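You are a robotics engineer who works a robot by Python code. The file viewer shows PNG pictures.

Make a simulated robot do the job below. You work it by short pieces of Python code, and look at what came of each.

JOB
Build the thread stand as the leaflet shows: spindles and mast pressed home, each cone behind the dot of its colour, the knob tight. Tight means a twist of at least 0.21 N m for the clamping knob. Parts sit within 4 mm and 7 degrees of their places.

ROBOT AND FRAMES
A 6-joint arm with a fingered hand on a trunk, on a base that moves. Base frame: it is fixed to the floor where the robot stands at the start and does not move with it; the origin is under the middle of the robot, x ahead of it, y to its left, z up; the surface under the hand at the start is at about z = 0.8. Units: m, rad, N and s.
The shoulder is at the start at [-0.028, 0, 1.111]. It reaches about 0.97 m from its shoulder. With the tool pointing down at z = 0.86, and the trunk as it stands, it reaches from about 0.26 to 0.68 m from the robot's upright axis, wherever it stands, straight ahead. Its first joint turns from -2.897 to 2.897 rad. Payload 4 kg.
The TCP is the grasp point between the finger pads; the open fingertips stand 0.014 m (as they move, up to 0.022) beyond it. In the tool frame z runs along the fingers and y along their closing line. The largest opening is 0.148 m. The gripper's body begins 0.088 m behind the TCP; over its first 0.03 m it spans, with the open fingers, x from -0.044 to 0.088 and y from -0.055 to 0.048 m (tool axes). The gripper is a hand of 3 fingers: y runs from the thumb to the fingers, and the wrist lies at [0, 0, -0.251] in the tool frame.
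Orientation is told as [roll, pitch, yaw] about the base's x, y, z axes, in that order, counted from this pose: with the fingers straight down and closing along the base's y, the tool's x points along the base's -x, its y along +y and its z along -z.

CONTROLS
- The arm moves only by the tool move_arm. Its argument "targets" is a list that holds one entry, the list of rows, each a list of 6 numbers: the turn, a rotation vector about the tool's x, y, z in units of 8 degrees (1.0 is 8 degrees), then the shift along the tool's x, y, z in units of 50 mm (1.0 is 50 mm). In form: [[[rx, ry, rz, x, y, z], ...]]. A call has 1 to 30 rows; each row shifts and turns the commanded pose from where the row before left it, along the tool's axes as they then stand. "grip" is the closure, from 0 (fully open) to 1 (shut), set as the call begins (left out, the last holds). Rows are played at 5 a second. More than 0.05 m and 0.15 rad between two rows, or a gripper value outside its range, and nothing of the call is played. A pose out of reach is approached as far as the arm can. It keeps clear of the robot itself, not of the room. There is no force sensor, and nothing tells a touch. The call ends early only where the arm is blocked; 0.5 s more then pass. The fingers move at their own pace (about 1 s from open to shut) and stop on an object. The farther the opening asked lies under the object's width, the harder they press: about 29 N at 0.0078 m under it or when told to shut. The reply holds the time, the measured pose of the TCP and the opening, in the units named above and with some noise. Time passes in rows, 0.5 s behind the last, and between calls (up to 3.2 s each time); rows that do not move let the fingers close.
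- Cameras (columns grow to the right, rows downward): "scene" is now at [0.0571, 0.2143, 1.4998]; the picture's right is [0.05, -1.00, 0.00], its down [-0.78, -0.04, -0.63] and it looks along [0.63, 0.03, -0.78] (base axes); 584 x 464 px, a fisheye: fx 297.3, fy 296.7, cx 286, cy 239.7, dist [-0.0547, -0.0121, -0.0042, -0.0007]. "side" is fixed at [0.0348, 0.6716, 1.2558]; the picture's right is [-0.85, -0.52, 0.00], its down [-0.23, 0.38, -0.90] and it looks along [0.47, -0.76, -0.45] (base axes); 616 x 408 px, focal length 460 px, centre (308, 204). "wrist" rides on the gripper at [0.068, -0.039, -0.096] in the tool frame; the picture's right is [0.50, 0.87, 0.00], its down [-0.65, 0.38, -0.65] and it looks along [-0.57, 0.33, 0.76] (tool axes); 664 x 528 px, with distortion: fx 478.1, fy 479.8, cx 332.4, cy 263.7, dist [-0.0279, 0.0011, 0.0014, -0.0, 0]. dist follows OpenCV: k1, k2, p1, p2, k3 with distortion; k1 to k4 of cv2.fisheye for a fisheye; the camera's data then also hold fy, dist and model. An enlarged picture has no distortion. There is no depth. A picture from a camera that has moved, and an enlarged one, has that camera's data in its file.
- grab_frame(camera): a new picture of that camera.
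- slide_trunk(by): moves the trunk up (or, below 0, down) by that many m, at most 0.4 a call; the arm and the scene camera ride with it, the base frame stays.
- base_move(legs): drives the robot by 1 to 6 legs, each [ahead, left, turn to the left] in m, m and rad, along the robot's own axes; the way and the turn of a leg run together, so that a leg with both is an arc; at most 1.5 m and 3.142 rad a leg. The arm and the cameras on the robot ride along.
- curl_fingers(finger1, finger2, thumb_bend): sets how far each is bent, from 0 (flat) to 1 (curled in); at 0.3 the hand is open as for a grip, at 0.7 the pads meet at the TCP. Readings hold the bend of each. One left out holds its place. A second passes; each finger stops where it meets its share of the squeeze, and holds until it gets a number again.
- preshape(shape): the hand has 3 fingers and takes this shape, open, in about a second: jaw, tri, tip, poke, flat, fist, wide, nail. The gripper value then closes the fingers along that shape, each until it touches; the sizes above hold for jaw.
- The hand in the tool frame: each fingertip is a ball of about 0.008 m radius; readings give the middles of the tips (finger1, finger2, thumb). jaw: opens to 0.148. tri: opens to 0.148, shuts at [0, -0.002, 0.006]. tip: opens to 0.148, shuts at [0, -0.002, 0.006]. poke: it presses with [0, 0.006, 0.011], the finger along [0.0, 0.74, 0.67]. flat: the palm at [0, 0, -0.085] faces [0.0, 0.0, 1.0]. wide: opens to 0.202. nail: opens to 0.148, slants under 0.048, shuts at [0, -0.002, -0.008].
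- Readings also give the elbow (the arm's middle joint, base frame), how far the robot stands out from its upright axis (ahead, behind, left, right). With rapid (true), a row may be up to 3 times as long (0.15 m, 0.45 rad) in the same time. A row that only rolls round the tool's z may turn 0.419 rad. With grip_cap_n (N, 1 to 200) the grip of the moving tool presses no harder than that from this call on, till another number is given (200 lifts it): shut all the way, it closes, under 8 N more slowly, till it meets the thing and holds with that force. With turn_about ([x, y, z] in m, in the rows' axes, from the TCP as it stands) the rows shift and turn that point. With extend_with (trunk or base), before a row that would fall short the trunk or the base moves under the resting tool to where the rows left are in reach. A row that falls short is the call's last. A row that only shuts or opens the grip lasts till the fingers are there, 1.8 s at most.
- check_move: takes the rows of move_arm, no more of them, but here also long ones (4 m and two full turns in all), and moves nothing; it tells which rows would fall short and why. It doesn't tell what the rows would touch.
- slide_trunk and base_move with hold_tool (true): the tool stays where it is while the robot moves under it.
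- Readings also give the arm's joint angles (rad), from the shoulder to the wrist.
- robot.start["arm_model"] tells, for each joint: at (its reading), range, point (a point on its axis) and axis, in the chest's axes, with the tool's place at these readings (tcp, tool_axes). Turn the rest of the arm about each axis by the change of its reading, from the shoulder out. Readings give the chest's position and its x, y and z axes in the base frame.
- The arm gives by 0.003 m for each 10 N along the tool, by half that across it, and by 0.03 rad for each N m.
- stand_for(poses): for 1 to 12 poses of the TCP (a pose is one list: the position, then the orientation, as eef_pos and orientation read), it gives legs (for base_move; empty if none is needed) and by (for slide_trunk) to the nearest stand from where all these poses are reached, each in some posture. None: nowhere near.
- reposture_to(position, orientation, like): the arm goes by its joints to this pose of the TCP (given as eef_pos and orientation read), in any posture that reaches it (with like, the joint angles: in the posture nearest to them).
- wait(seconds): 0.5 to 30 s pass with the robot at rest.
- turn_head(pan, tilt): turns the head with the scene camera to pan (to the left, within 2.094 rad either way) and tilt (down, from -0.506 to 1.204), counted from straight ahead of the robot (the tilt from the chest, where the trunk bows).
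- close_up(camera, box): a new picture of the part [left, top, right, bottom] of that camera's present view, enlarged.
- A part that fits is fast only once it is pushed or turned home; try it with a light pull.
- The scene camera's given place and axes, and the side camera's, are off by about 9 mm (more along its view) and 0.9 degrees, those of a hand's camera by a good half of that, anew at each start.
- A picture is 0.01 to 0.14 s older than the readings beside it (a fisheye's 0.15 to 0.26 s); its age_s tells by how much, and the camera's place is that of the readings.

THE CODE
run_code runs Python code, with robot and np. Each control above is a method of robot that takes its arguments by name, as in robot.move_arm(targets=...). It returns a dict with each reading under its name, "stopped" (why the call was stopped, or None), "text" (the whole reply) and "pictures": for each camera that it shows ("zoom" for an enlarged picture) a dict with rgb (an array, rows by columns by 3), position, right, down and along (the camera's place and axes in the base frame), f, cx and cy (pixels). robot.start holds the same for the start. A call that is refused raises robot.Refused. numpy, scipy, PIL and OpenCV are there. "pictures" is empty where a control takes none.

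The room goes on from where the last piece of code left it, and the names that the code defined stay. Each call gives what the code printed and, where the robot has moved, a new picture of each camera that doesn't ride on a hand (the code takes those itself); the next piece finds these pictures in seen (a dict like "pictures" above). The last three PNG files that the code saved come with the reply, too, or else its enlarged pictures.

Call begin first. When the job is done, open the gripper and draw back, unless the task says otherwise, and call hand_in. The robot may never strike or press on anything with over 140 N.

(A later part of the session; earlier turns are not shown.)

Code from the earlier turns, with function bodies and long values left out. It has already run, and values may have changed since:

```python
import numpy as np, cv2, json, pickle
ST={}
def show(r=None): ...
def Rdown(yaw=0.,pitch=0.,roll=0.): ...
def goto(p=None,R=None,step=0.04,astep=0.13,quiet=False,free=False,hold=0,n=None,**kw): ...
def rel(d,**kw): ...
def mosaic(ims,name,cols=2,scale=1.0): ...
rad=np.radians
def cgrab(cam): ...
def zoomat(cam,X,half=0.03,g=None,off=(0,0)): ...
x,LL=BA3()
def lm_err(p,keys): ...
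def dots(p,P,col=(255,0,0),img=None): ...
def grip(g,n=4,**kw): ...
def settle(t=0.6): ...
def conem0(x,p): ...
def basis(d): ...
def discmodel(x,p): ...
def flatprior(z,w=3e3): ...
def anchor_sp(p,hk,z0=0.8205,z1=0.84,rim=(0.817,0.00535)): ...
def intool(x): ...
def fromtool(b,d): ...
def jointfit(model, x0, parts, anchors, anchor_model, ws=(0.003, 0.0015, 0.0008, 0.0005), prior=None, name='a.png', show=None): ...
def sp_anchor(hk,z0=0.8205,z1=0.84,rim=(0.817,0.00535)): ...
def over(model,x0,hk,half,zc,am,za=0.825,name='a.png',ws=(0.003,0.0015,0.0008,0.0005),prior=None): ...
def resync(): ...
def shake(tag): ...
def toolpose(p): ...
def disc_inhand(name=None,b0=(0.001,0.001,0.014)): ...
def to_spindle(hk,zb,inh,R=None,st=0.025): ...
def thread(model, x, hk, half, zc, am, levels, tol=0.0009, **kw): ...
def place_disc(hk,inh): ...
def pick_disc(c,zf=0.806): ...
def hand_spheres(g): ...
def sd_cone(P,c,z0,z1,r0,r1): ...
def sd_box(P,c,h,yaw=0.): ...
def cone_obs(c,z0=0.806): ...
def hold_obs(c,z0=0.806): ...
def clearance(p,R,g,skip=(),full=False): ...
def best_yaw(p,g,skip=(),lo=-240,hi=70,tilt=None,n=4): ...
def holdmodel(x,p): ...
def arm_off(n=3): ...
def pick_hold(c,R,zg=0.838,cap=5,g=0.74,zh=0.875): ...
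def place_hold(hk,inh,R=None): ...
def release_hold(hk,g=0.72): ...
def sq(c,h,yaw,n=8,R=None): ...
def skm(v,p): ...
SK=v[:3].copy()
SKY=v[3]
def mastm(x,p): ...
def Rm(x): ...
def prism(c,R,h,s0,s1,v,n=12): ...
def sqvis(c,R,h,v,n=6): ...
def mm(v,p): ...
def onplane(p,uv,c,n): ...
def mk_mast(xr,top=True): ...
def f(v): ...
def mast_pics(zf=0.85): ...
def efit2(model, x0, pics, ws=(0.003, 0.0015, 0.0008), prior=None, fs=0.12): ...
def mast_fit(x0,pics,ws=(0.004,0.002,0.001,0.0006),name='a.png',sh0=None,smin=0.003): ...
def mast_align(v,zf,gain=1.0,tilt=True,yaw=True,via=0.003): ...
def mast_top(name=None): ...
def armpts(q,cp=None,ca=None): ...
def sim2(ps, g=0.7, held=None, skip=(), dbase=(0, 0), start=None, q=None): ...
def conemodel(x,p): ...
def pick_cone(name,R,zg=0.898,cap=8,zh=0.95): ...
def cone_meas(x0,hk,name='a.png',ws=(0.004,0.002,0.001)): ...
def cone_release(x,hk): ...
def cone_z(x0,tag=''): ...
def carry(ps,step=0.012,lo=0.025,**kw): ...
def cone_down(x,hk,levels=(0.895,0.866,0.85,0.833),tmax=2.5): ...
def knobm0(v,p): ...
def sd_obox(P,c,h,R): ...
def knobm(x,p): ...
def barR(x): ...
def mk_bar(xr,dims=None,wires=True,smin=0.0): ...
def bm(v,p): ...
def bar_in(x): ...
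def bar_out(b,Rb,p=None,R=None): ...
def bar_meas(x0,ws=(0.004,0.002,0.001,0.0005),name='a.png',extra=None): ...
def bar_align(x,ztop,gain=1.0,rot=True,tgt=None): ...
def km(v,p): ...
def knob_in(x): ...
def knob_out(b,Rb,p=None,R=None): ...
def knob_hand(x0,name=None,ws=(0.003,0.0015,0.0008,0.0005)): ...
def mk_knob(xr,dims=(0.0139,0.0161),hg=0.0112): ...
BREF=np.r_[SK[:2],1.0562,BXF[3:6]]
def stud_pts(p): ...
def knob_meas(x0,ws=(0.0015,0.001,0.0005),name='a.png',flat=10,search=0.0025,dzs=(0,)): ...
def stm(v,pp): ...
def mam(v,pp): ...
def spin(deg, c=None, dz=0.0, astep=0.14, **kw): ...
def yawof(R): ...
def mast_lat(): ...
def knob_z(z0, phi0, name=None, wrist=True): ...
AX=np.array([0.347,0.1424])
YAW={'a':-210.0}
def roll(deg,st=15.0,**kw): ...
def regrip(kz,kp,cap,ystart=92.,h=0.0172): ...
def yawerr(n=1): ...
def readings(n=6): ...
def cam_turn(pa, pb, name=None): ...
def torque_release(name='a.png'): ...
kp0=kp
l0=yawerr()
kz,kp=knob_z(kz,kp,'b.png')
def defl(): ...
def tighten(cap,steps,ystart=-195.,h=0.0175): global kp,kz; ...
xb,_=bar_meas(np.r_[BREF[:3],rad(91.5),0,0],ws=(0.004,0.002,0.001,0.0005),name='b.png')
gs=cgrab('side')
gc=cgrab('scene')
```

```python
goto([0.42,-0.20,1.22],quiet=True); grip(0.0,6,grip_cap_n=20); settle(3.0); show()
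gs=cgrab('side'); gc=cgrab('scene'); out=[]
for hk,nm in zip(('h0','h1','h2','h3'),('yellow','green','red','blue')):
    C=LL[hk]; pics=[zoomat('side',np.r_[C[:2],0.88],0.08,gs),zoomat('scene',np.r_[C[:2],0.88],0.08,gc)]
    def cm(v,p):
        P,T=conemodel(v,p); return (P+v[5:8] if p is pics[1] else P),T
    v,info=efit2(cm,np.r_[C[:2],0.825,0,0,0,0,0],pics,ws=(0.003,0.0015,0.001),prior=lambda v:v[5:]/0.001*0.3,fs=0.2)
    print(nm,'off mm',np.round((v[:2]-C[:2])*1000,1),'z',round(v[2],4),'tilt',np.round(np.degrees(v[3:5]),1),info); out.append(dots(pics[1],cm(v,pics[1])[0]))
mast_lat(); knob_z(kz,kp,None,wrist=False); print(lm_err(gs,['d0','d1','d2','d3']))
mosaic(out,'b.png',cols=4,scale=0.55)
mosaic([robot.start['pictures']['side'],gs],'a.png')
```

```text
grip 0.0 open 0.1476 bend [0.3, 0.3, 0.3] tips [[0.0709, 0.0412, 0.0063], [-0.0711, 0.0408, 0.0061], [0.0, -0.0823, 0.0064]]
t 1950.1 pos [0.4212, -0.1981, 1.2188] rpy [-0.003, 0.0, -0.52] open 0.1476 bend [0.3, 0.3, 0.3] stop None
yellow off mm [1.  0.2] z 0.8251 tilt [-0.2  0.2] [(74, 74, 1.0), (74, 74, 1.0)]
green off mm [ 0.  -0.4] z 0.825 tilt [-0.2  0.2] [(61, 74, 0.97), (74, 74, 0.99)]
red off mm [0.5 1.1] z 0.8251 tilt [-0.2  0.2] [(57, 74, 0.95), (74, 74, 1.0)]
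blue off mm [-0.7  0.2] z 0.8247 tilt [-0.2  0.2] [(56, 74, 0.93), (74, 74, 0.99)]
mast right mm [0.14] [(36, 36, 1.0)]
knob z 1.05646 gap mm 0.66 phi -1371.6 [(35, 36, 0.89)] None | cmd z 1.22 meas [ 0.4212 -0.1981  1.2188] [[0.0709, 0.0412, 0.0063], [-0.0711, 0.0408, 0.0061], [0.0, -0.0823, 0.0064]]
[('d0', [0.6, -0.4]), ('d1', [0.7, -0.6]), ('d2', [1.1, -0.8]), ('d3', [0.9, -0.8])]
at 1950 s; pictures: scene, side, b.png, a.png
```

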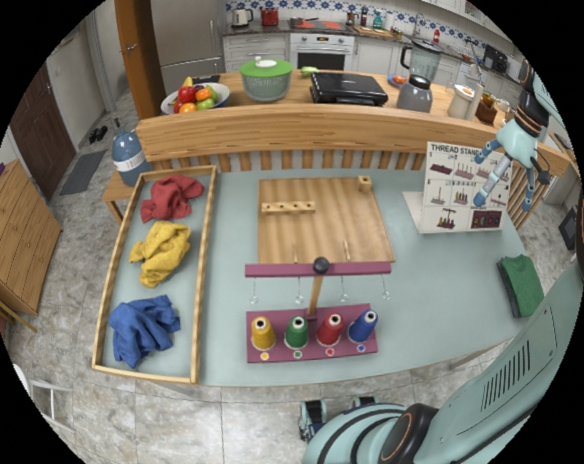

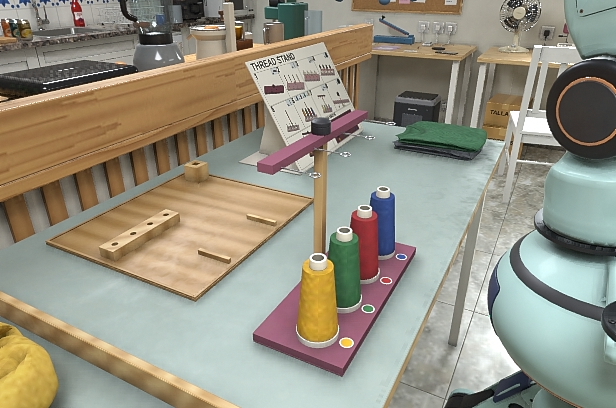

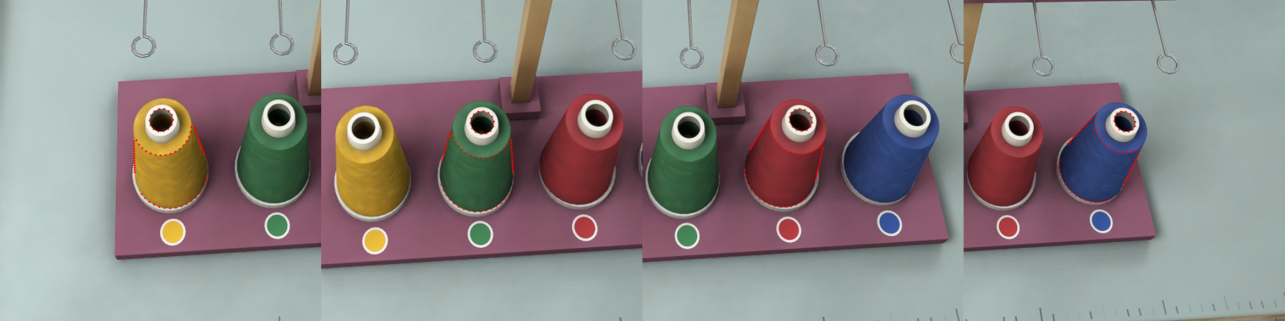

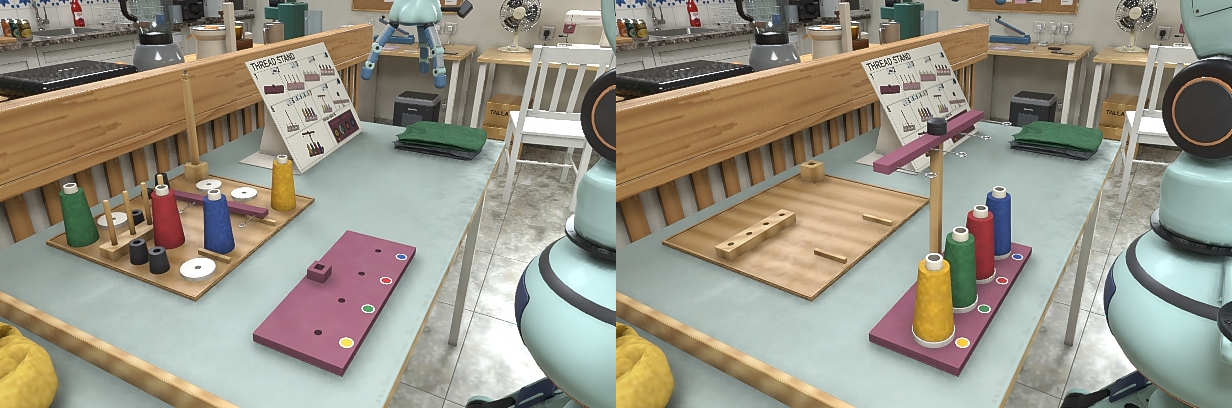

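Request:
hand_in()

```text
Handed in.
```

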